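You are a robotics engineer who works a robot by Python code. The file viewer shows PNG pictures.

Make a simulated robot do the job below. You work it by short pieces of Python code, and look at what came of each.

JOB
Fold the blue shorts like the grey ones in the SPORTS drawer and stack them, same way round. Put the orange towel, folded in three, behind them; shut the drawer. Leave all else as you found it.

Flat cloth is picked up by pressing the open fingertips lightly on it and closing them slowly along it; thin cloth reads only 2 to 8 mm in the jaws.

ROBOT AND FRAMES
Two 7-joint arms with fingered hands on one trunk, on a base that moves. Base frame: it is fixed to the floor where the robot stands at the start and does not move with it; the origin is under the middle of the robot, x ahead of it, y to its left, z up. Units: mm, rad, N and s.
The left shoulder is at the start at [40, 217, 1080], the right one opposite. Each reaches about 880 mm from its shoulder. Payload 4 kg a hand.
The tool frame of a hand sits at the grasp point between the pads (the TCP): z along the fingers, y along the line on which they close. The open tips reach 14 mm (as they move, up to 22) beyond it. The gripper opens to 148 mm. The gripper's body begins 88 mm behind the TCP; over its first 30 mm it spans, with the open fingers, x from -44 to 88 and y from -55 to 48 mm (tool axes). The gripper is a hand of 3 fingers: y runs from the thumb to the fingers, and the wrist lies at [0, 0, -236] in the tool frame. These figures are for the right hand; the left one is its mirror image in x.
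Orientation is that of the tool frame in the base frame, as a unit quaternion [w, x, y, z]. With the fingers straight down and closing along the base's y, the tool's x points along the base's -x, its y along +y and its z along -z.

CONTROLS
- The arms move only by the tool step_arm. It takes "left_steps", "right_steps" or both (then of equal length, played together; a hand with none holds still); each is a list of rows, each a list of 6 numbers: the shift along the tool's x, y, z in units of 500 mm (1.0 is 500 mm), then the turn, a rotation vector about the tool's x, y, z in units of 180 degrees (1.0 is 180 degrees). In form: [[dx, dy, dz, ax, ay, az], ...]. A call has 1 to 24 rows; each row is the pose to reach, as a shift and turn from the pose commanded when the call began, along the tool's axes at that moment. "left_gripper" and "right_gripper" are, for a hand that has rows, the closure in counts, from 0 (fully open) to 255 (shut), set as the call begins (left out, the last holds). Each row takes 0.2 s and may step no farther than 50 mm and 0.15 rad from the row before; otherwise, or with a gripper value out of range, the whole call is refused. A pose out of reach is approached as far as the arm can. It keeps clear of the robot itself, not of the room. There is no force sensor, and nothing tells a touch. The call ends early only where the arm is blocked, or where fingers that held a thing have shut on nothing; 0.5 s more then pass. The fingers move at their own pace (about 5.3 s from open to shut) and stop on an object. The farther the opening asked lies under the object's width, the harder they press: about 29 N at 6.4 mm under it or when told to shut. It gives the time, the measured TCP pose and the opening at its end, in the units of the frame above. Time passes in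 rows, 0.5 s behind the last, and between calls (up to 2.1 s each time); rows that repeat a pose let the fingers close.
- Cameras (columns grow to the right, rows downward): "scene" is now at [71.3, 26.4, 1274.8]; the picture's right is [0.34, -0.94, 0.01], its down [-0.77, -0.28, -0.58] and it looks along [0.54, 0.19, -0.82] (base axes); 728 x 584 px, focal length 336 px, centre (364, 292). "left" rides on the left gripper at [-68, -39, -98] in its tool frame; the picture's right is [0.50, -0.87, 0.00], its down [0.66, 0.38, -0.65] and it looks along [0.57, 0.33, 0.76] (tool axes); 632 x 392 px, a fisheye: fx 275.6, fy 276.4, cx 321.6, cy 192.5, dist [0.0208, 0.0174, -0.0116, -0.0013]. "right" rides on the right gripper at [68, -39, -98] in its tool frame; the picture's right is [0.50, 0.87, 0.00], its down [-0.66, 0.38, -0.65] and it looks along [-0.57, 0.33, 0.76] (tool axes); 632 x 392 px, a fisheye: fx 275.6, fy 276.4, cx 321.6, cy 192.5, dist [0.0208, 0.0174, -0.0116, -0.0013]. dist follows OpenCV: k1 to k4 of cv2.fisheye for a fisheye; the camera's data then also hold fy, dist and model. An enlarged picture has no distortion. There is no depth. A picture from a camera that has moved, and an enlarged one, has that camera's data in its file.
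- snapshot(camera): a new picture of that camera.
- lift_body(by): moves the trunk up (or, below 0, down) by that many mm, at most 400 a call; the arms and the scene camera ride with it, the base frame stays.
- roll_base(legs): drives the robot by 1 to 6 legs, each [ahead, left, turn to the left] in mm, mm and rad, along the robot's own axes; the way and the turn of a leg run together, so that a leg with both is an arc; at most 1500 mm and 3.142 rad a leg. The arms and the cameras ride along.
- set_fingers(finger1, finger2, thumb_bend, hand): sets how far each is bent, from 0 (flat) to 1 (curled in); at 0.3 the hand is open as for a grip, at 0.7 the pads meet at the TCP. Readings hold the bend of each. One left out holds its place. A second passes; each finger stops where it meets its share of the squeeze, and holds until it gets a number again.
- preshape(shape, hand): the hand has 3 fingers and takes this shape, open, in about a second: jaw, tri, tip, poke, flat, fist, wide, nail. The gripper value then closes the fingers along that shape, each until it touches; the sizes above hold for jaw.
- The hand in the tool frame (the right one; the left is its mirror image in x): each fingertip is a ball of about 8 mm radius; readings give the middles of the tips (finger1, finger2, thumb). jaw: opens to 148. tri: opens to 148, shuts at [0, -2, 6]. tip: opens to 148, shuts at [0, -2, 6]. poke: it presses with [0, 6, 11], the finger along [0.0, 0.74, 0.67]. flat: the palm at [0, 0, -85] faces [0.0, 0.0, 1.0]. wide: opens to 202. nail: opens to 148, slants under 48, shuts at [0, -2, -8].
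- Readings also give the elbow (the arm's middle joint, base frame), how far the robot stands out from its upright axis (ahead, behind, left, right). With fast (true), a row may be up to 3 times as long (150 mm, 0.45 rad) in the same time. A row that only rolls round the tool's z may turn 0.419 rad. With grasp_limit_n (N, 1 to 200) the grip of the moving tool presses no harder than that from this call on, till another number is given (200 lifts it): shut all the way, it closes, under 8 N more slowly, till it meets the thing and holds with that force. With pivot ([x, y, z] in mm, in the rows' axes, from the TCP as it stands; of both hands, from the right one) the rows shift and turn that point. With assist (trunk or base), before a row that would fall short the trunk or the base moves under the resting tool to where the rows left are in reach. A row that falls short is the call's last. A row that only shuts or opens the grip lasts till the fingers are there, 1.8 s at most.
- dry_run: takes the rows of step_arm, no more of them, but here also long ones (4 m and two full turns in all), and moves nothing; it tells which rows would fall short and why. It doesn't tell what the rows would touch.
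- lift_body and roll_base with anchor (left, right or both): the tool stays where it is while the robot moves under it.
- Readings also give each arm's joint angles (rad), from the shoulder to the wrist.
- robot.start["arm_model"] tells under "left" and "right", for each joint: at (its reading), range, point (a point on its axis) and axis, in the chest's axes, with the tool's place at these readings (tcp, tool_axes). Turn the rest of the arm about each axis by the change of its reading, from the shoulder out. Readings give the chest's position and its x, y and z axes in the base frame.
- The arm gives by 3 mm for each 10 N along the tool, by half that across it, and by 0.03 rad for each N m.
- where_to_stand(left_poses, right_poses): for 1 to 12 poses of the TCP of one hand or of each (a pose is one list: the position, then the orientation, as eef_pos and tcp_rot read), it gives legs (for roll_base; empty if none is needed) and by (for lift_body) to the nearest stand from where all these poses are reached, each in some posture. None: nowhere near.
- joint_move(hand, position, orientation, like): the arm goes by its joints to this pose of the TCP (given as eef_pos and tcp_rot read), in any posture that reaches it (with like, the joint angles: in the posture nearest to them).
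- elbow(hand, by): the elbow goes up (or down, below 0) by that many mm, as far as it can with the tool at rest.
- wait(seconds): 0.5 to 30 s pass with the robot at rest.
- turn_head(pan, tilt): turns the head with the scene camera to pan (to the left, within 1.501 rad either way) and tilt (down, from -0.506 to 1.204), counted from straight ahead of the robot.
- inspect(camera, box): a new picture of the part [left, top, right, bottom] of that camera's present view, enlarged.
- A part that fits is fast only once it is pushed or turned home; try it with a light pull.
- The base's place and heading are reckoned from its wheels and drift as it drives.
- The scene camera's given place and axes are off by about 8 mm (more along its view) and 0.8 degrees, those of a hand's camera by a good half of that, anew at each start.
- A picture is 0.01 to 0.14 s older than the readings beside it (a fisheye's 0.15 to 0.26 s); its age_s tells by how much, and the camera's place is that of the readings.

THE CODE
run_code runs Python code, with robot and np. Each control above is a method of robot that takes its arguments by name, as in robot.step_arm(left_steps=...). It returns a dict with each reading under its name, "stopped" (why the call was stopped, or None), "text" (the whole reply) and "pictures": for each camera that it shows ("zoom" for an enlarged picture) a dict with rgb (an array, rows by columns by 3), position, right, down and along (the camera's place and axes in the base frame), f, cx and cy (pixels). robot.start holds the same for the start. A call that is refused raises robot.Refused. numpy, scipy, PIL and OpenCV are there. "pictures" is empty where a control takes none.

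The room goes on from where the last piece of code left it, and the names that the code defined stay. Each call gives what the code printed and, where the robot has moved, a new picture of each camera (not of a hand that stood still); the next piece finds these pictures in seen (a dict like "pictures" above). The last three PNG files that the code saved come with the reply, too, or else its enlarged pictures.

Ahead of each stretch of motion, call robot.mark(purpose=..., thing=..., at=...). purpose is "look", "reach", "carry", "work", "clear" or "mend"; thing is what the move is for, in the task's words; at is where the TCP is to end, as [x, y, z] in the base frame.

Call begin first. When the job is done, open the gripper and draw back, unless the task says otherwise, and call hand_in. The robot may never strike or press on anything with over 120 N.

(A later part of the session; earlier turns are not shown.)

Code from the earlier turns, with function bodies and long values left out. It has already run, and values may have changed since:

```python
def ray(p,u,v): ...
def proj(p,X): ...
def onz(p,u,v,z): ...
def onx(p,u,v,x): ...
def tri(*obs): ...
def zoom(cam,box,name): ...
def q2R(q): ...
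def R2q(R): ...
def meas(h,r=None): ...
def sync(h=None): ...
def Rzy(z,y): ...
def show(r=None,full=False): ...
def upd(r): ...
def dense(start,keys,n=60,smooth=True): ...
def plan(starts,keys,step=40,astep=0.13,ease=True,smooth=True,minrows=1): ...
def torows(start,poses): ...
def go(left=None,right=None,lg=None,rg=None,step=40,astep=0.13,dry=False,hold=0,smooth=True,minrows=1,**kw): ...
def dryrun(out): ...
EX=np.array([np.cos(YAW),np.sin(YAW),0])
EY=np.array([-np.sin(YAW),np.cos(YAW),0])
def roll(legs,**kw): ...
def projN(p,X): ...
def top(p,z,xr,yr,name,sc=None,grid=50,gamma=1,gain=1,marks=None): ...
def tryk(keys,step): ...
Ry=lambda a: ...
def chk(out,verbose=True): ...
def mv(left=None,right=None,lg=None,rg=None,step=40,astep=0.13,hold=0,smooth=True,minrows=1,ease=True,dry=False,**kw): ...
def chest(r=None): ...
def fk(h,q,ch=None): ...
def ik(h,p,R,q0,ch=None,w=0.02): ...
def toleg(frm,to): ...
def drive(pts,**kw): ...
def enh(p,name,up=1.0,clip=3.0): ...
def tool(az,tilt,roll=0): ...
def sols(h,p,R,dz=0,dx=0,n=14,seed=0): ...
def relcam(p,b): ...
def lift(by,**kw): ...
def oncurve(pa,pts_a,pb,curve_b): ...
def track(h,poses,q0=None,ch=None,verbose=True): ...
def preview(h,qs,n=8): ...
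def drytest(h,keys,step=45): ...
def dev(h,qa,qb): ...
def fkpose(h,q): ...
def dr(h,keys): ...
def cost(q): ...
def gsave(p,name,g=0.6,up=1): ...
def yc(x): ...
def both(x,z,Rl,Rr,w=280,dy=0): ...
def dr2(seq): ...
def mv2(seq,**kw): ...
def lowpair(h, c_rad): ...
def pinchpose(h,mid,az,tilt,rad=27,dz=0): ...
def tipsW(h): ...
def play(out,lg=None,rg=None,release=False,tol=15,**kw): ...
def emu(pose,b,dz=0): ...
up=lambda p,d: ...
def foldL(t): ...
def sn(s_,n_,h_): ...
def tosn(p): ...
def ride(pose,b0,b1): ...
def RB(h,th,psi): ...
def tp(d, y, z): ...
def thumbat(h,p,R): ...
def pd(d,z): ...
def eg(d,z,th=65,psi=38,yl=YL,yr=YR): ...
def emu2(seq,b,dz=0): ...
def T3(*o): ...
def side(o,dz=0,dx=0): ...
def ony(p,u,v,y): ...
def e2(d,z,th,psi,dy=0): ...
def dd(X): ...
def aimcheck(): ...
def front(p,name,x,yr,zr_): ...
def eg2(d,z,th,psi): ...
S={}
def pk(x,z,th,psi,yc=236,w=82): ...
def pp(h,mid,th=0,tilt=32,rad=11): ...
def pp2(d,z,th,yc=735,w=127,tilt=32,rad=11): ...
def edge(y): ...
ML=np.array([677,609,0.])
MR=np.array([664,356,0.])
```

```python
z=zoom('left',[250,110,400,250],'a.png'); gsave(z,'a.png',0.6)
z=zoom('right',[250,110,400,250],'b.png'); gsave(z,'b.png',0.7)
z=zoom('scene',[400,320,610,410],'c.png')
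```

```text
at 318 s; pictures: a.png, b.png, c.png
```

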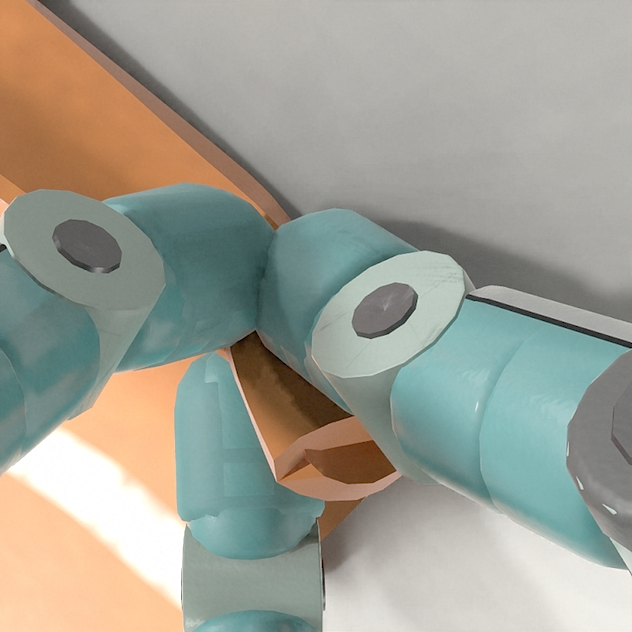

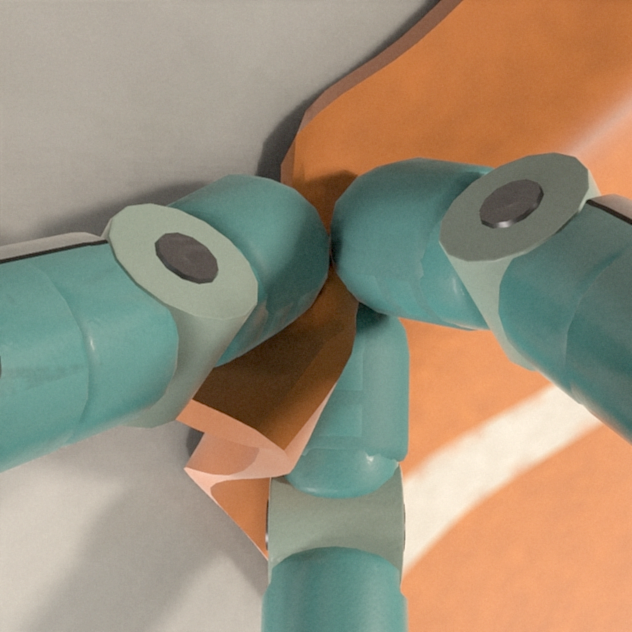

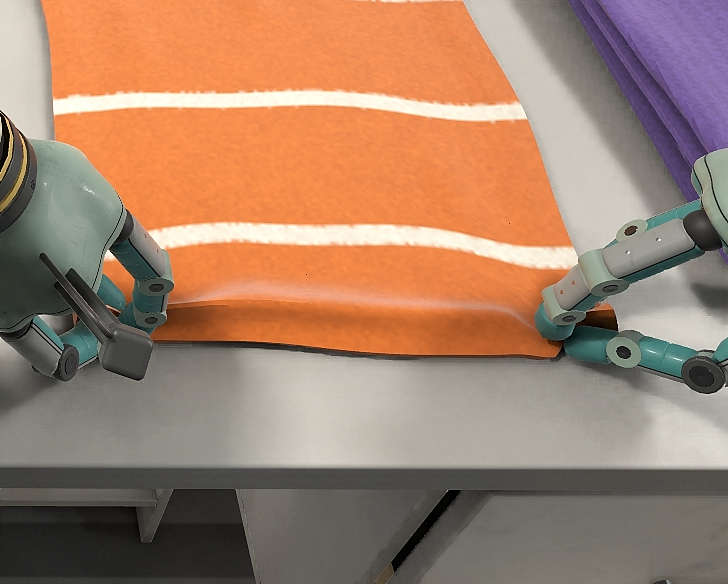

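```python
robot.mark(purpose='work',thing='orange towel, first fold',at=[760,728,825])
mv2([pp2(78,850,6,486,126.5),pp2(130,960,16,490,126.5)],step=[14,26])
show(full=True)
```

```text
t 320.3 stopped None base [261.8, 758.1, -0.052] trunk [-322.0, 183.0]
  left [727.5 608.2 967.2] z [ 0.207 -0.54  -0.816] y [ 0.742 -0.456  0.49 ] gap 0.0 err [-2.3 -0.5 -0.5] elbow [664.9, 997.0, 1054.0]
    tips [[-8.0, 1.1, 6.5], [8.7, 8.7, 7.2], [0.3, -6.0, 6.1]] bend [0.7, 0.67, 0.7] q [1.269, 0.188, -1.18, 1.798, 1.637, -1.635, 1.388]
  right [715.8 358.3 967.1] z [ 0.253  0.521 -0.815] y [0.778 0.391 0.492] gap 2.3 err [-2.  -0.7 -0.6] elbow [405.0, 197.0, 1095.0]
    tips [[7.1, 6.1, 6.5], [-7.9, 8.0, 6.2], [-0.1, -7.8, 4.4]] bend [0.68, 0.68, 0.69] q [1.026, 1.236, -0.836, 1.621, 2.381, -1.672, 0.213]
at 320 s; pictures: scene, right, left
```

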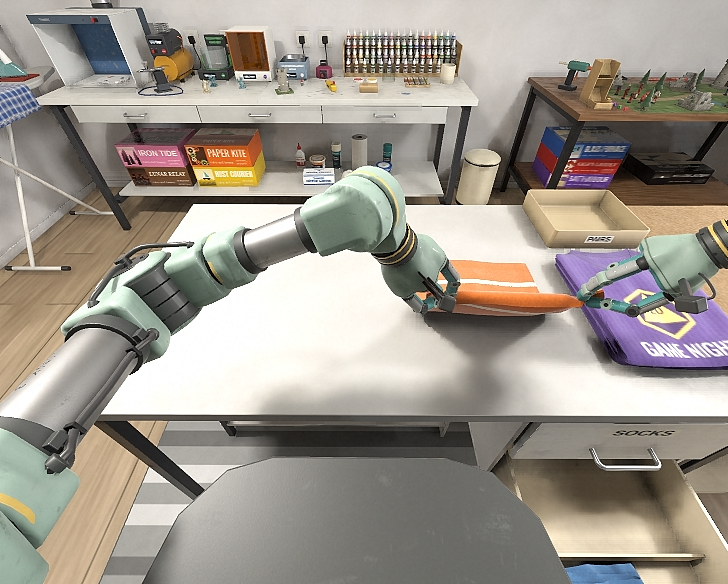

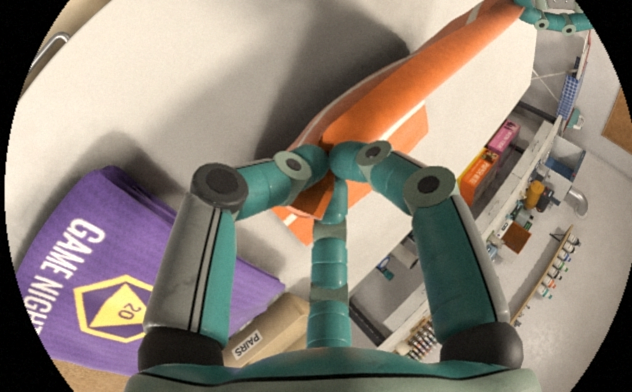

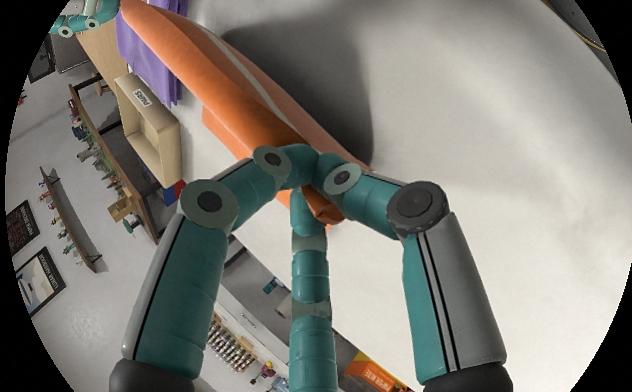

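```python
W=126.5; YT=738
seq=[pp2(230,1110,32,515,W),pp2(300,1183,42,600,W),pp2(335,1180,45,YT-12,W),pp2(305,1150,42,YT,W),pp2(225,1110,34,YT,W),pp2(112,1000,16,YT,W),pp2(28,910,0,YT,W)]
st=[32,32,30,16,22,26,24]
print(mv2(seq,step=st,dry=True))
mv2(seq,step=st)
show(full=True)
```

```text
33 rows: ['every row is in reach']
True
t 328.7 stopped None base [261.8, 758.1, -0.052] trunk [-322.0, 183.0]
  left [639.4 861.6 918.4] z [-0.021 -0.527 -0.85 ] y [ 0.846 -0.462  0.266] gap 0.0 err [-2.6  0.1  0.4] elbow [549.0, 1230.0, 1041.0]
    tips [[-8.4, 0.1, 7.8], [8.4, 8.9, 5.4], [-0.5, -4.3, 6.7]] bend [0.7, 0.68, 0.7] q [1.051, 0.894, -1.042, 2.199, 2.051, -1.58, 1.15]
  right [627.8 612.  917.9] z [ 0.025  0.529 -0.848] y [0.885 0.383 0.265] gap 2.3 err [-2.2  0.2 -0.1] elbow [496.0, 253.0, 1054.0]
    tips [[7.5, 6.0, 7.4], [-7.0, 8.3, 4.0], [0.0, -6.4, 4.9]] bend [0.68, 0.69, 0.69] q [1.096, 0.93, -1.107, 2.189, 2.058, -1.518, 1.087]
at 329 s; pictures: scene, right, left
```

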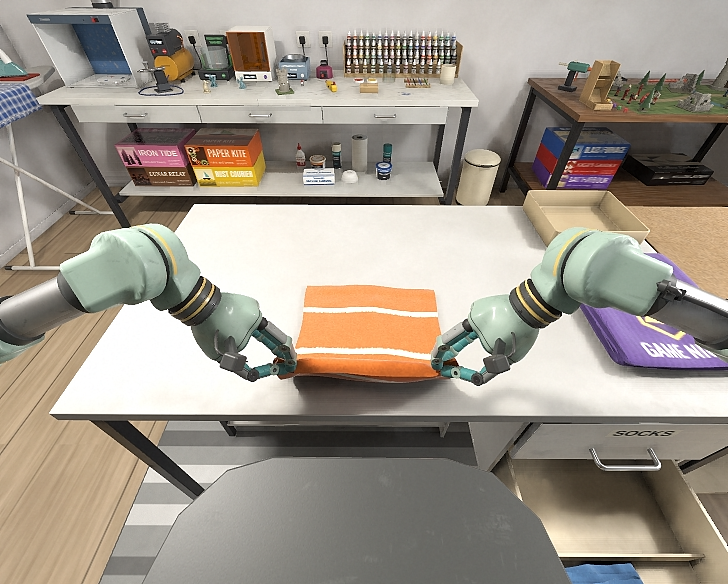

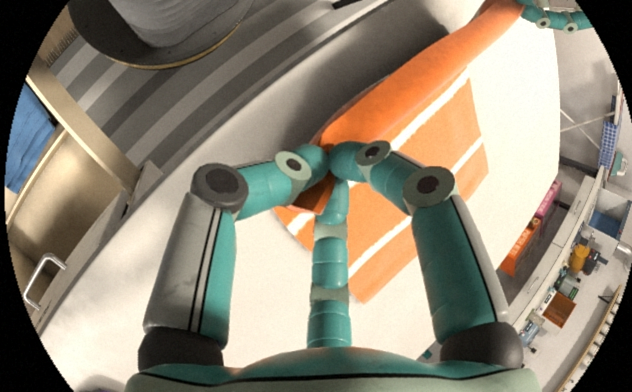

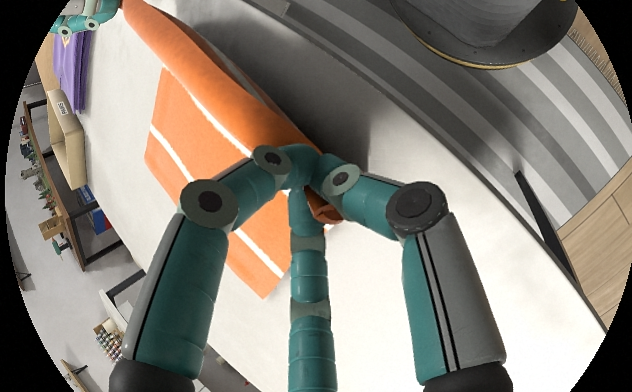

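```python
z=zoom('scene',[260,265,480,420],'a.png'); PT=z
top(z,803,(590,980),(540,930),'b.png')
for c in ['scene','left','right']:
    S[c]=robot.snapshot(camera=c)['pictures'][c]
print('FL',tri((S['scene'],306.5,286),(S['left'],264,299)),onz(S['left'],264,299,803).round(),onz(S['scene'],306.5,286,803).round())
print('FR',tri((S['scene'],434,290),(S['right'],362,302)),onz(S['right'],362,302,803).round(),onz(S['scene'],434,290,803).round())
z=zoom('right',[240,60,440,260],'c.png'); gsave(z,'c.png',0.8)
```

```text
FL (array([928.587, 862.268, 807.294]), [0.8, 0.8]) [937. 862. 803.] [932. 862. 803.]
FR (array([904.718, 561.51 , 798.706]), [3.1, 3.1]) [895. 565. 803.] [903. 560. 803.]
at 329 s; pictures: a.png, b.png, c.png
```

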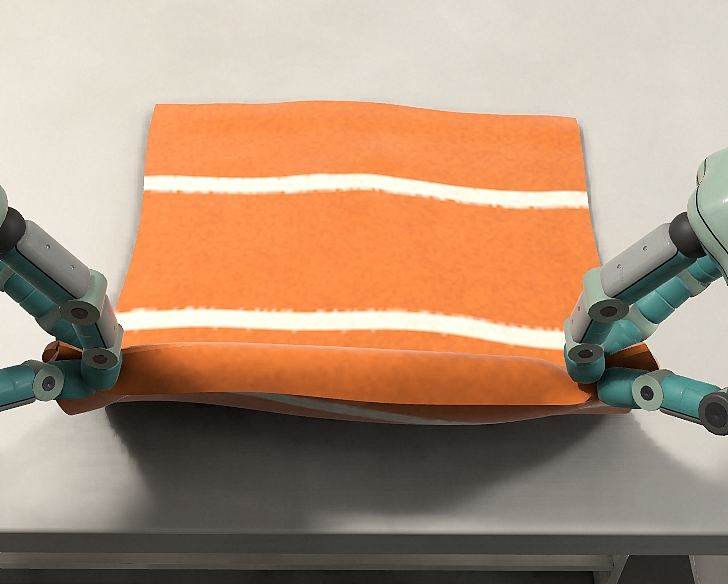

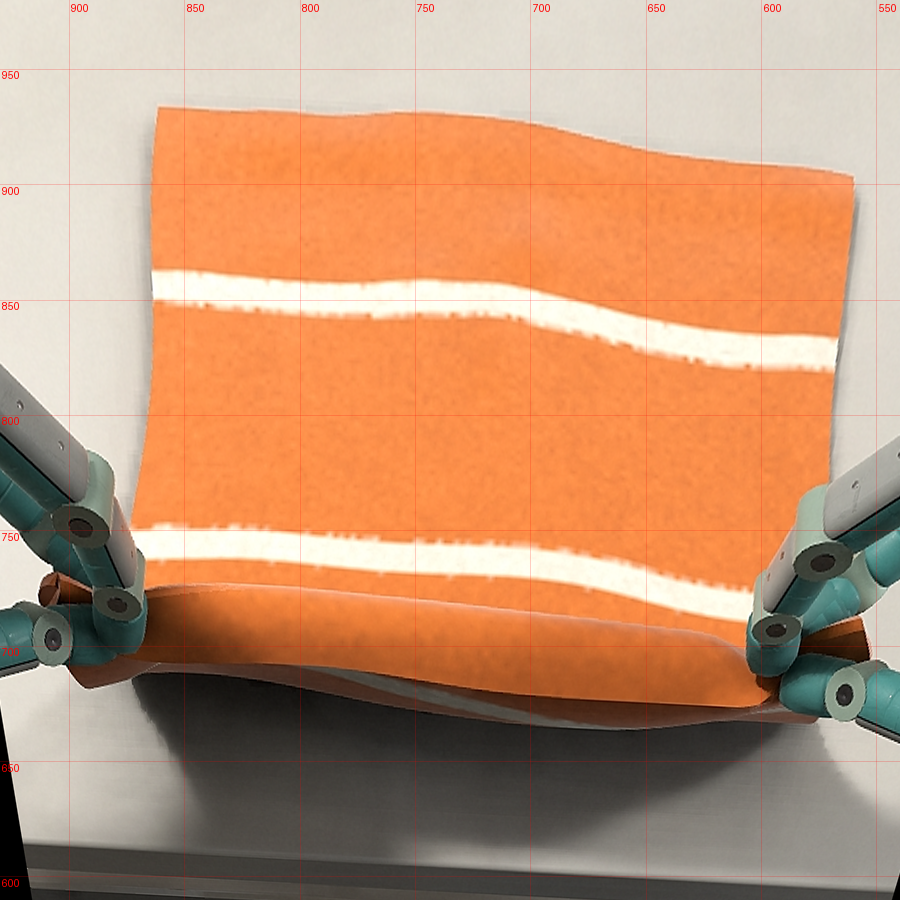

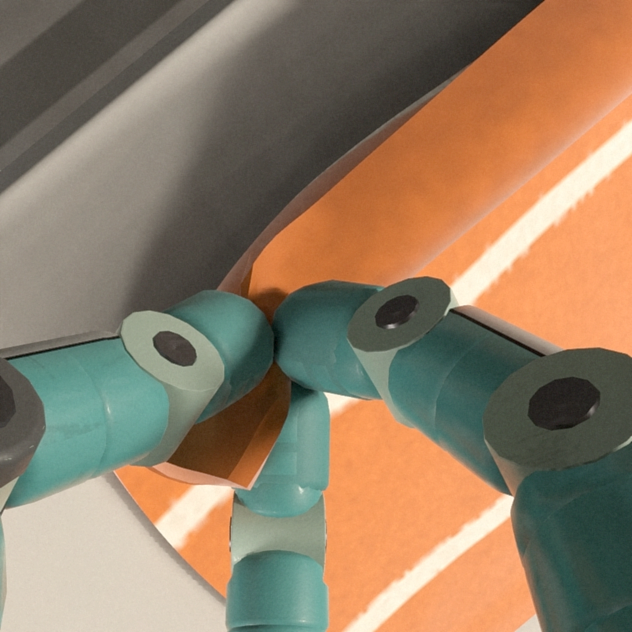

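```python
def pq(d,z,th,yc,sk=0,w=126.5,tilt=32,rad=11):
    c=tp(d,yc,z); return pp('left',c+w*EY+sk*EX,th,tilt,rad),pp('right',c-w*EY-sk*EX,th,tilt,rad)
seq=[pq(58,897,-3,735,1),pq(98,862,-8,731,3),pq(124,826,-10,728,4)]
mv2(seq,step=[14,14,12])
show()
z=zoom('scene',[260,265,480,420],'a.png'); PT=z
_=top(z,808,(590,980),(540,930),'b.png')
```

```text
t 332.9 stopped None base [261.8, 758.1, -0.052] trunk [-322.0, 183.0]
  left [743.5 846.6 831.6] z [-0.168 -0.524 -0.835] y [ 0.878 -0.465  0.115] gap 0.0 err [ 0.7 -0.1 -2.3] elbow [592.0, 1155.0, 999.0]
  right [723.4 596.7 831.7] z [-0.121  0.539 -0.834] y [0.916 0.383 0.115] gap 2.2 err [ 0.6 -0.6 -2.2] elbow [540.0, 309.0, 1015.0]
at 333 s; pictures: scene, right, left, a.png, b.png
```

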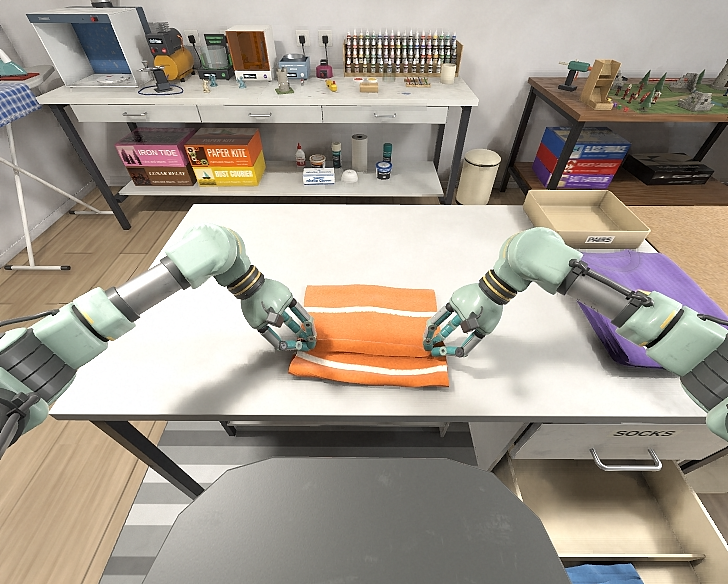

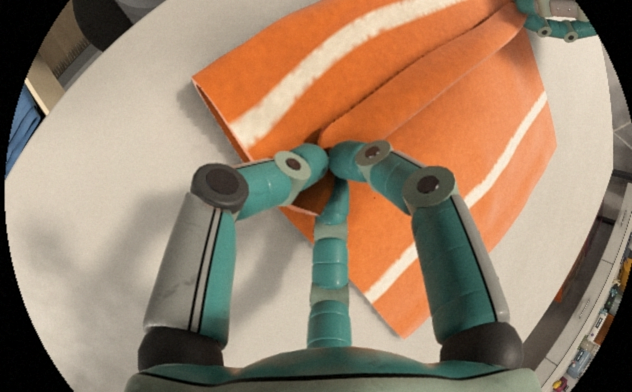

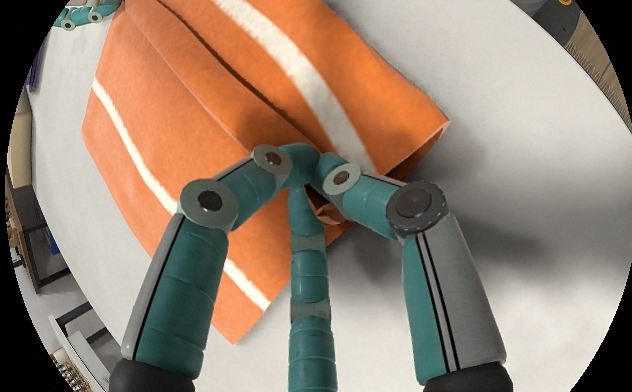

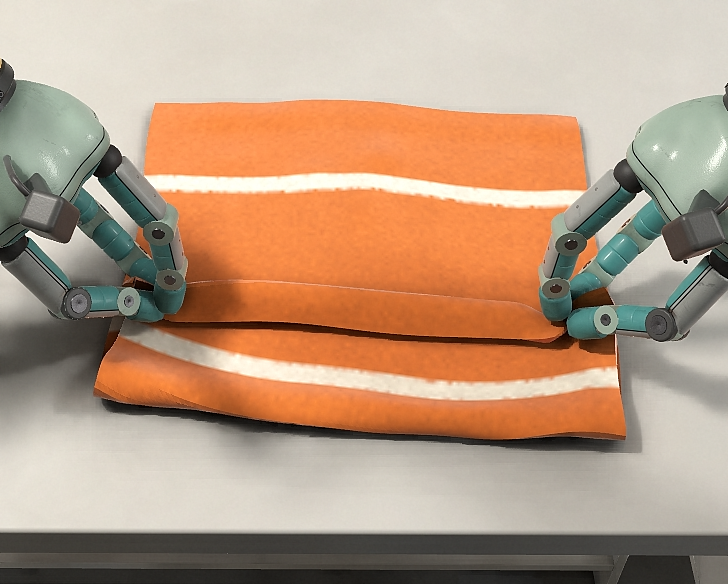

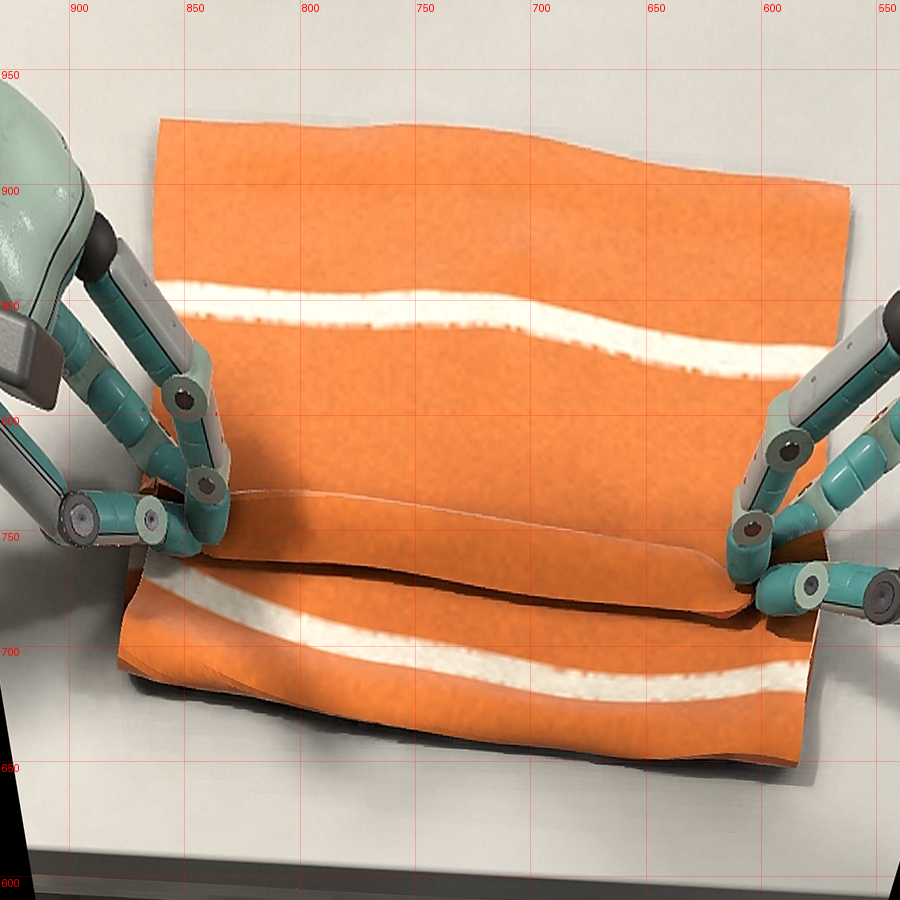

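```python
mv2([pq(113,826,-6,729,-1)],step=6,minrows=3)
robot.mark(purpose='clear',thing='orange towel, first fold',at=[800,725,880])
mv2([pq(118,826,0,729,-1,rad=40)],lg=145,rg=145,minrows=8,ease=False,hold=1,release=True)
show()
z=zoom('scene',[260,265,480,420],'a.png'); PT=z
```

```text
t 336.2 stopped None base [261.8, 758.1, -0.052] trunk [-322.0, 183.0]
  left [731.  836.4 839.2] z [-0.025 -0.532 -0.846] y [ 0.844 -0.465  0.267] gap 63.6 err [ 1.1  0.4 -2.5] elbow [575.0, 1171.0, 988.0]
  right [721.8 609.7 839.2] z [ 0.024  0.53  -0.848] y [0.885 0.383 0.264] gap 64.0 err [ 0.8 -1.  -2.5] elbow [526.0, 298.0, 1010.0]
at 336 s; pictures: scene, right, left, a.png
```

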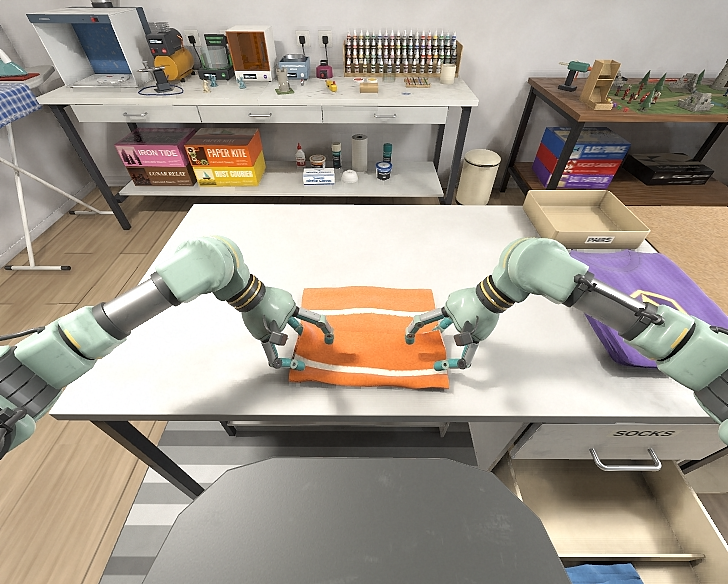

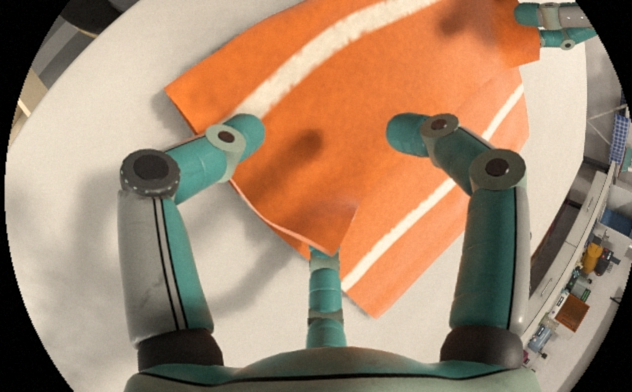

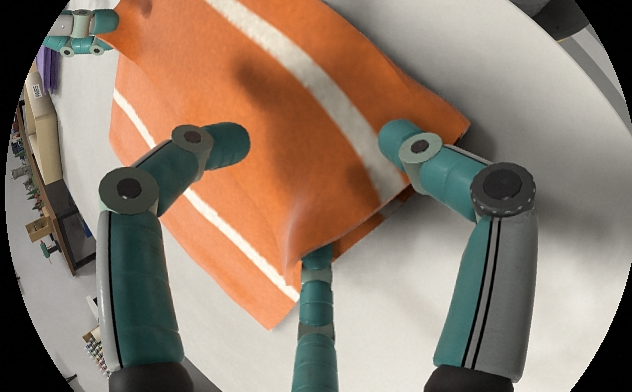

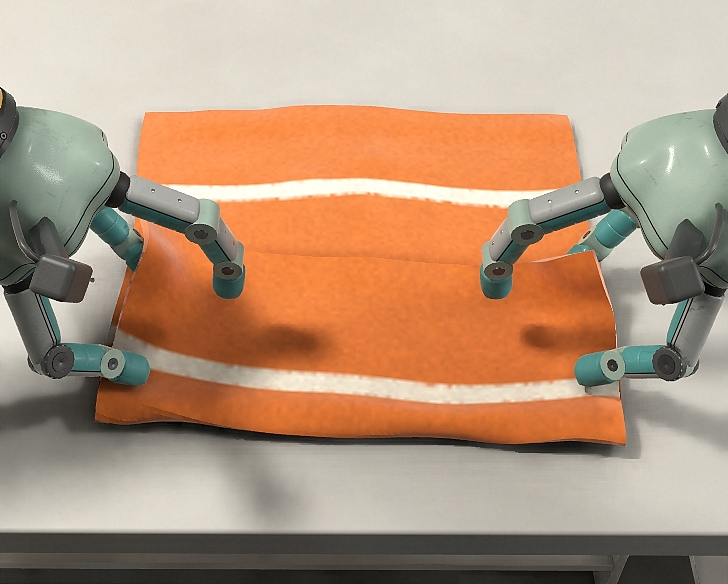

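```python
FL=onz(PT,145,113,803); FR=onz(PT,569,115,803); print(dd(FL),dd(FR))
ML=np.array([FL[0]-20,FL[1]-24,0]); MR=np.array([FR[0]-19,FR[1]+26,0])
a=pq(155,835,0,727,-1,rad=40); b=pq(220,862,0,726,2,rad=36)
robot.mark(purpose='reach',thing='orange towel, far corners',at=[float((ML[0]+MR[0])/2),float((ML[1]+MR[1])/2),814])
mv(left=[a[0]],right=[a[1]],step=12,ease=False)
mv(left=[b[0],pp('left',ML+[0,0,845],-3,32,32)],right=[b[1],pp('right',MR+[0,0,845],-3,32,32)],lg=170,rg=170,step=[22,20])
show(full=True)
for c in ['scene','left','right']:
    S[c]=robot.snapshot(camera=c)['pictures'][c]
print(tipsW('left').round(),tipsW('right').round())
top(S['left'],803,(760,980),(720,940),'a.png',marks=list(tipsW('left')))
top(S['right'],803,(740,960),(490,710),'b.png',marks=list(tipsW('right')))
z=zoom('scene',[260,255,480,420],'c.png'); PT=z
```

```text
(array([924., 868., 803.]), 310) (array([906., 564., 803.]), 306)
t 339.8 stopped None base [261.8, 758.1, -0.052] trunk [-322.0, 183.0]
  left [906.9 834.1 856.3] z [-0.057 -0.528 -0.848] y [ 0.859 -0.459  0.227] gap 50.3 err [ 2.5  0.6 -2.2] elbow [664.0, 1017.0, 1058.0]
    tips [[-28.0, 15.2, 5.6], [27.6, 16.9, 5.3], [0.1, -33.3, 6.0]] bend [0.57, 0.57, 0.56] q [1.262, 0.237, -0.991, 0.583, 2.103, -1.796, 0.295]
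  right [890.7 599.6 856.4] z [-0.007  0.529 -0.848] y [0.896 0.38  0.229] gap 49.0 err [ 2.1 -1.  -2.1] elbow [632.0, 442.0, 1061.0]
    tips [[28.1, 16.3, 5.1], [-26.7, 16.3, 4.6], [0.5, -32.1, 6.5]] bend [0.57, 0.57, 0.57] q [1.274, 0.297, -1.086, 0.625, 2.192, -1.775, 0.272]
[[905. 804. 868.]
 [935. 843. 842.]
 [878. 846. 844.]] [[893. 630. 869.]
 [917. 588. 844.]
 [862. 591. 844.]]
at 340 s; pictures: scene, right, left, a.png, b.png, c.png
```

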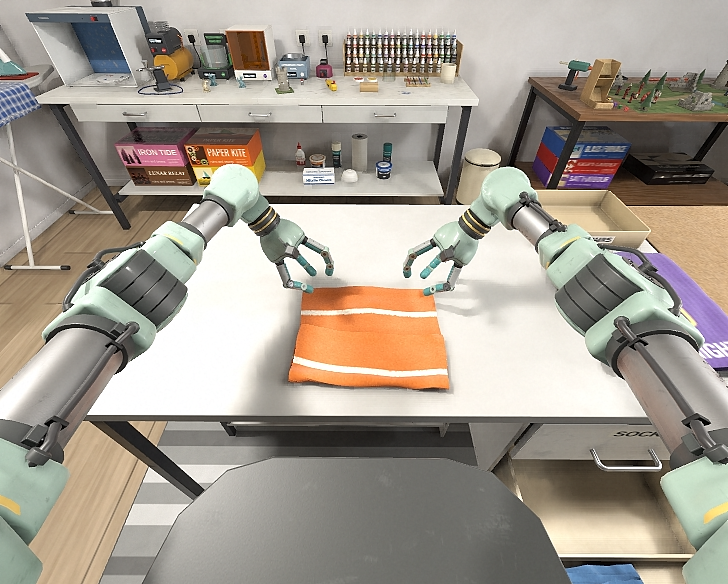

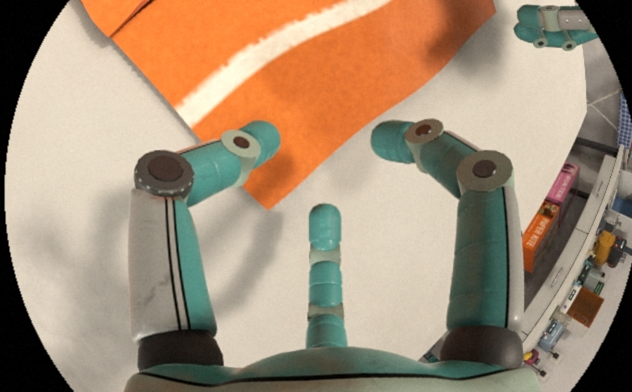

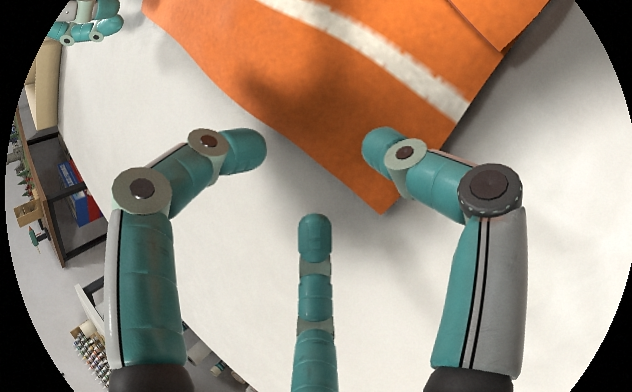

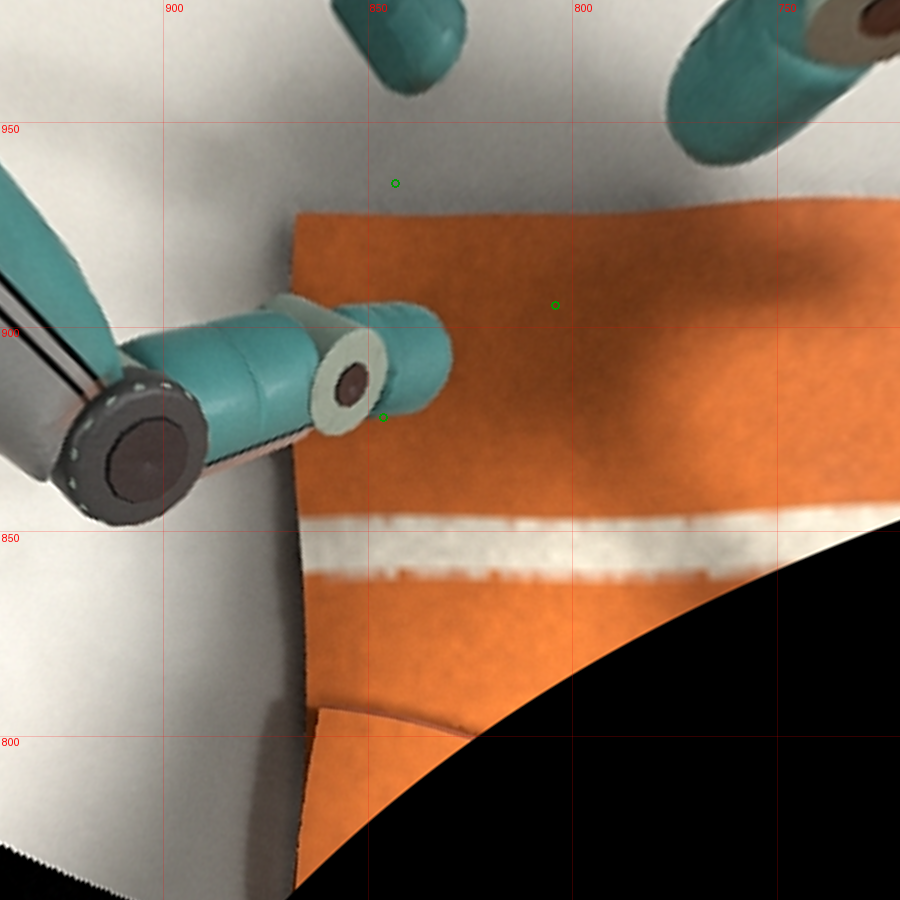

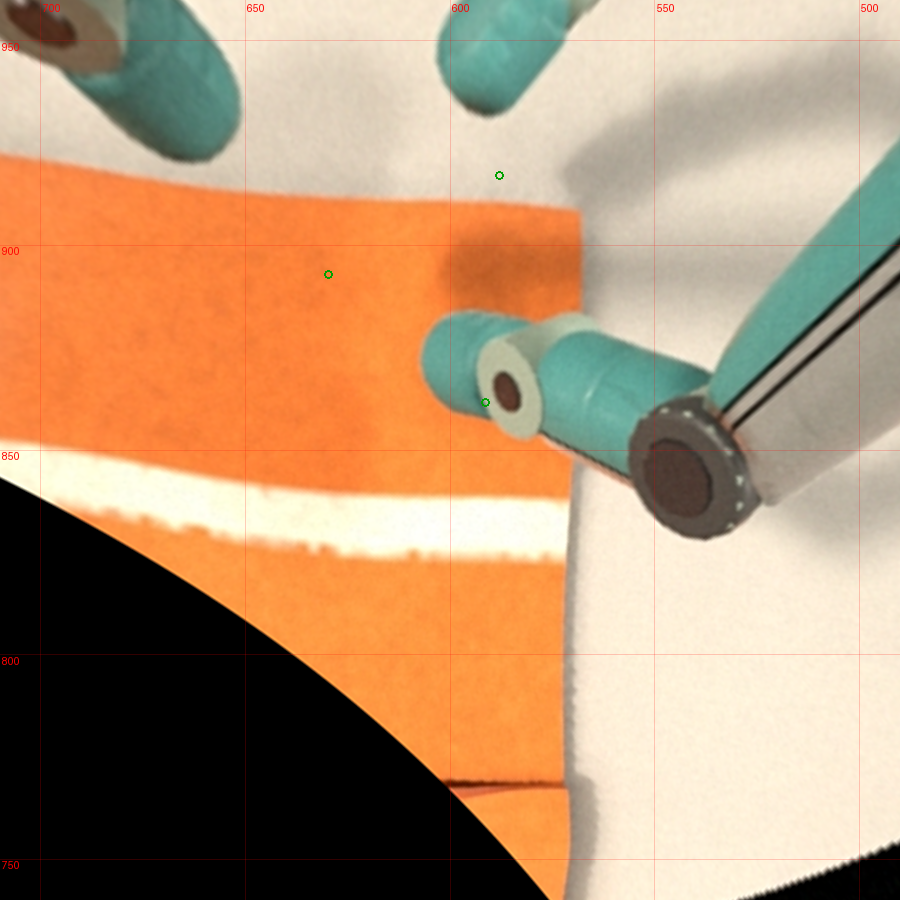

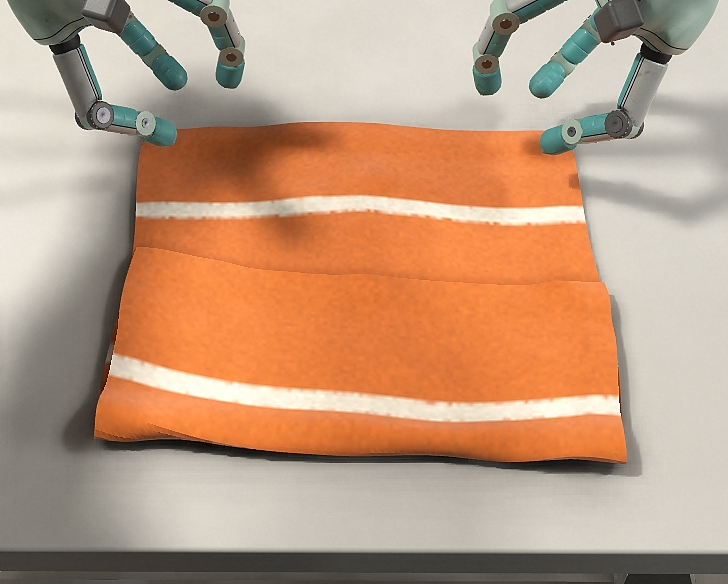

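```python
lift(-28)
ML=np.array([906.5,844,0.]); MR=np.array([889.5,591,0.])
mv(left=[pp('left',ML+[0,0,806.5],-3,32,32)],right=[pp('right',MR+[0,0,806.5],-3,32,32)],step=5,ease=False)
print(tipsW('left').round(),tipsW('right').round())
mv(left=[pp('left',ML+[0,0,806.5],-3,32,12)],right=[pp('right',MR+[0,0,806.5],-3,32,12)],lg=255,rg=255,minrows=6,ease=False,hold=3)
show(full=True)
print(tipsW('left').round(),tipsW('right').round())
z=zoom('left',[250,110,400,250],'a.png'); gsave(z,'a.png',0.6)
z=zoom('right',[250,110,400,250],'b.png'); gsave(z,'b.png',0.7)
z=zoom('scene',[260,245,480,410],'c.png'); PT=z
```

```text
[[905. 804. 835.]
 [934. 842. 809.]
 [879. 846. 811.]] [[892. 630. 836.]
 [916. 589. 810.]
 [861. 592. 811.]]
t 344.4 stopped None base [261.8, 758.0, -0.052] trunk [-294.0, 211.0]
  left [906.6 840.1 817.7] z [-0.068 -0.529 -0.846] y [ 0.854 -0.469  0.225] gap 0.7 err [-0.2 -2.   2.9] elbow [665.0, 1008.0, 1030.0]
    tips [[-4.4, 2.7, 6.2], [10.0, 7.8, 6.6], [0.6, -7.1, 5.0]] bend [0.71, 0.67, 0.69] q [1.26, 0.213, -0.972, 0.496, 2.093, -1.799, 0.223]
  right [889.5 594.1 818. ] z [-0.019  0.54  -0.841] y [0.899 0.378 0.223] gap 4.2 err [-0.5  1.2  3.2] elbow [634.0, 451.0, 1030.0]
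    tips [[8.3, 4.7, 6.9], [-8.9, 7.9, 6.6], [0.2, -10.5, 5.5]] bend [0.69, 0.68, 0.68] q [1.264, 0.271, -1.051, 0.534, 2.183, -1.794, 0.215]
[[906. 832. 815.]
 [918. 840. 809.]
 [901. 841. 812.]] [[890. 606. 817.]
 [900. 594. 810.]
 [880. 593. 811.]]
at 345 s; pictures: scene, right, left, a.png, b.png, c.png
```

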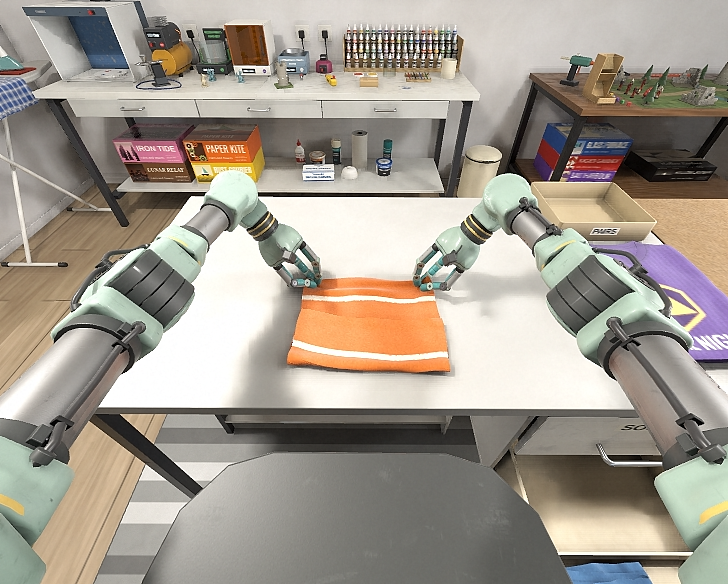

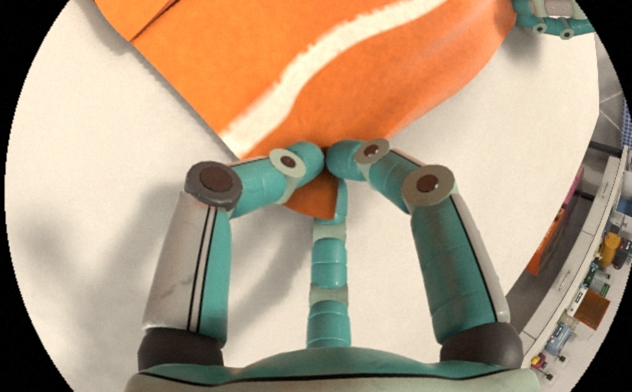

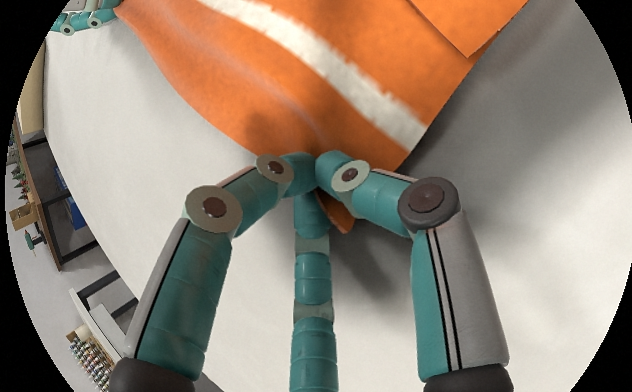

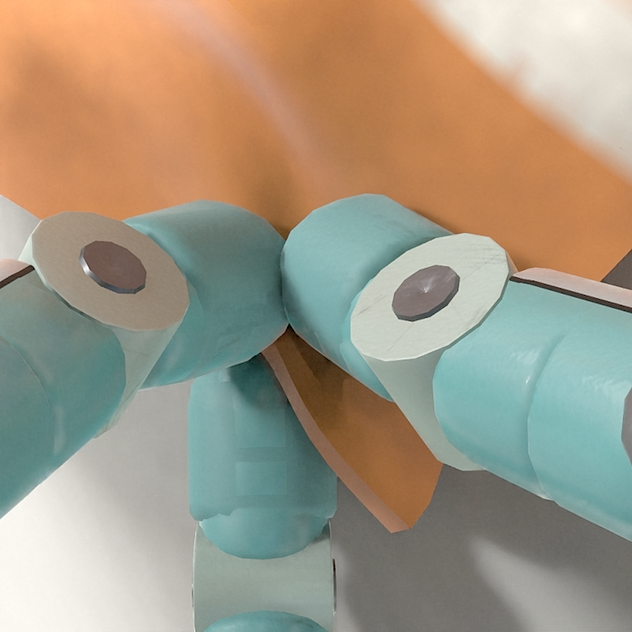

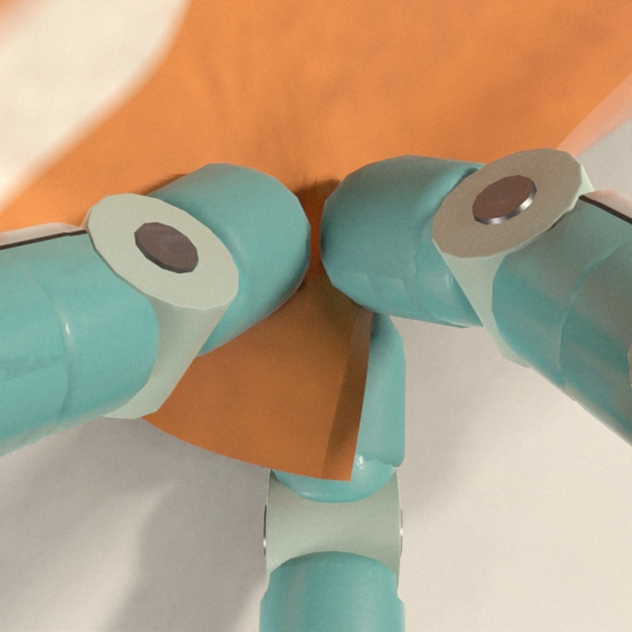

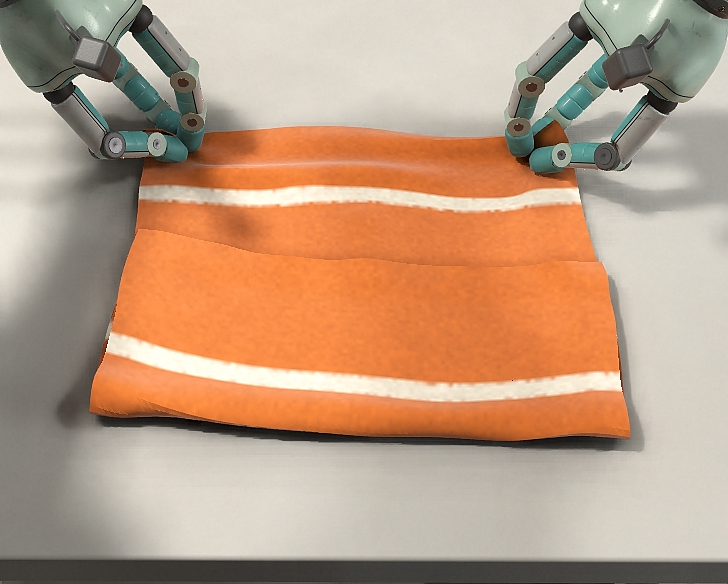

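```python
_=top(PT,808,(590,980),(540,930),'a.png',marks=list(tipsW('left'))+list(tipsW('right')))
for n,uv,zz in [('crease L',(92,412),809),('crease M',(360,434),809),('crease R',(630,437),809),('flap L',(137,230),808),('flap L2',(250,253),808),('flap M',(360,258),808),('flap R',(603,262),808),('stripe L',(141,193),806),('stripe M',(360,193),806),('stripe R',(580,196),806),('far M',(340,127),806)]: print(n,dd(onz(PT,*uv,zz)))
```

```text
crease L (array([694., 876., 809.]), 80)
crease M (array([673., 729., 809.]), 65)
crease R (array([663., 584., 809.]), 63)
flap L (array([830., 862., 808.]), 216)
flap L2 (array([807., 790., 808.]), 196)
flap M (array([799., 721., 808.]), 191)
flap R (array([788., 571., 808.]), 188)
stripe L (array([865., 862., 806.]), 250)
stripe M (array([857., 718., 806.]), 250)
stripe R (array([847., 573., 806.]), 246)
far M (array([922., 728., 806.]), 314)
at 345 s; pictures: a.png
```

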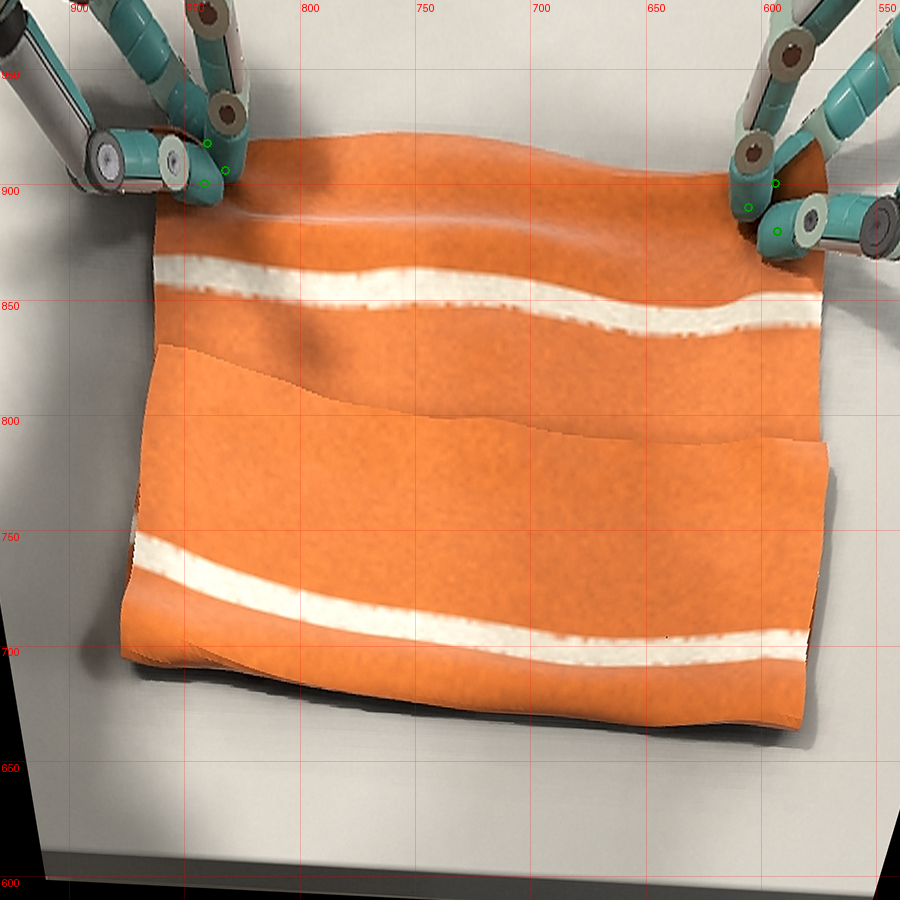

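```python
robot.mark(purpose='work',thing='orange towel, second fold',at=[724,725,835])
seq=[pq(282,848,-2,731,2.5,126),pq(246,884,1,731,3,125.5),pq(196,894,4,731,4,125),pq(150,872,7,731,6,125),pq(117,833,8,731,7,125)]
mv2(seq,step=[13,17,17,16,13])
show(full=True)
z=zoom('scene',[260,265,480,420],'a.png'); PT=z
_=top(z,812,(590,900),(540,930),'b.png',marks=list(tipsW('left'))+list(tipsW('right')))
```

```text
t 348.7 stopped None base [261.8, 758.1, -0.052] trunk [-294.0, 211.0]
  left [736.  849.  841.9] z [ 0.086 -0.537 -0.84 ] y [ 0.799 -0.467  0.38 ] gap 1.3 err [-0.4  0.5  1. ] elbow [565.0, 1189.0, 969.0]
    tips [[-3.3, 3.4, 5.8], [10.0, 7.8, 6.6], [0.6, -7.1, 5.0]] bend [0.71, 0.68, 0.69] q [0.941, 0.74, -0.969, 1.888, 1.874, -1.566, 0.857]
  right [709.4 601.9 842.3] z [ 0.135  0.531 -0.836] y [0.843 0.383 0.379] gap 4.5 err [-1.1 -0.5  1.4] elbow [505.0, 275.0, 990.0]
    tips [[8.3, 4.7, 6.9], [-8.9, 7.9, 6.6], [0.2, -10.5, 5.5]] bend [0.69, 0.68, 0.68] q [0.981, 0.84, -1.054, 1.936, 1.895, -1.457, 0.803]
at 349 s; pictures: scene, right, left, a.png, b.png
```

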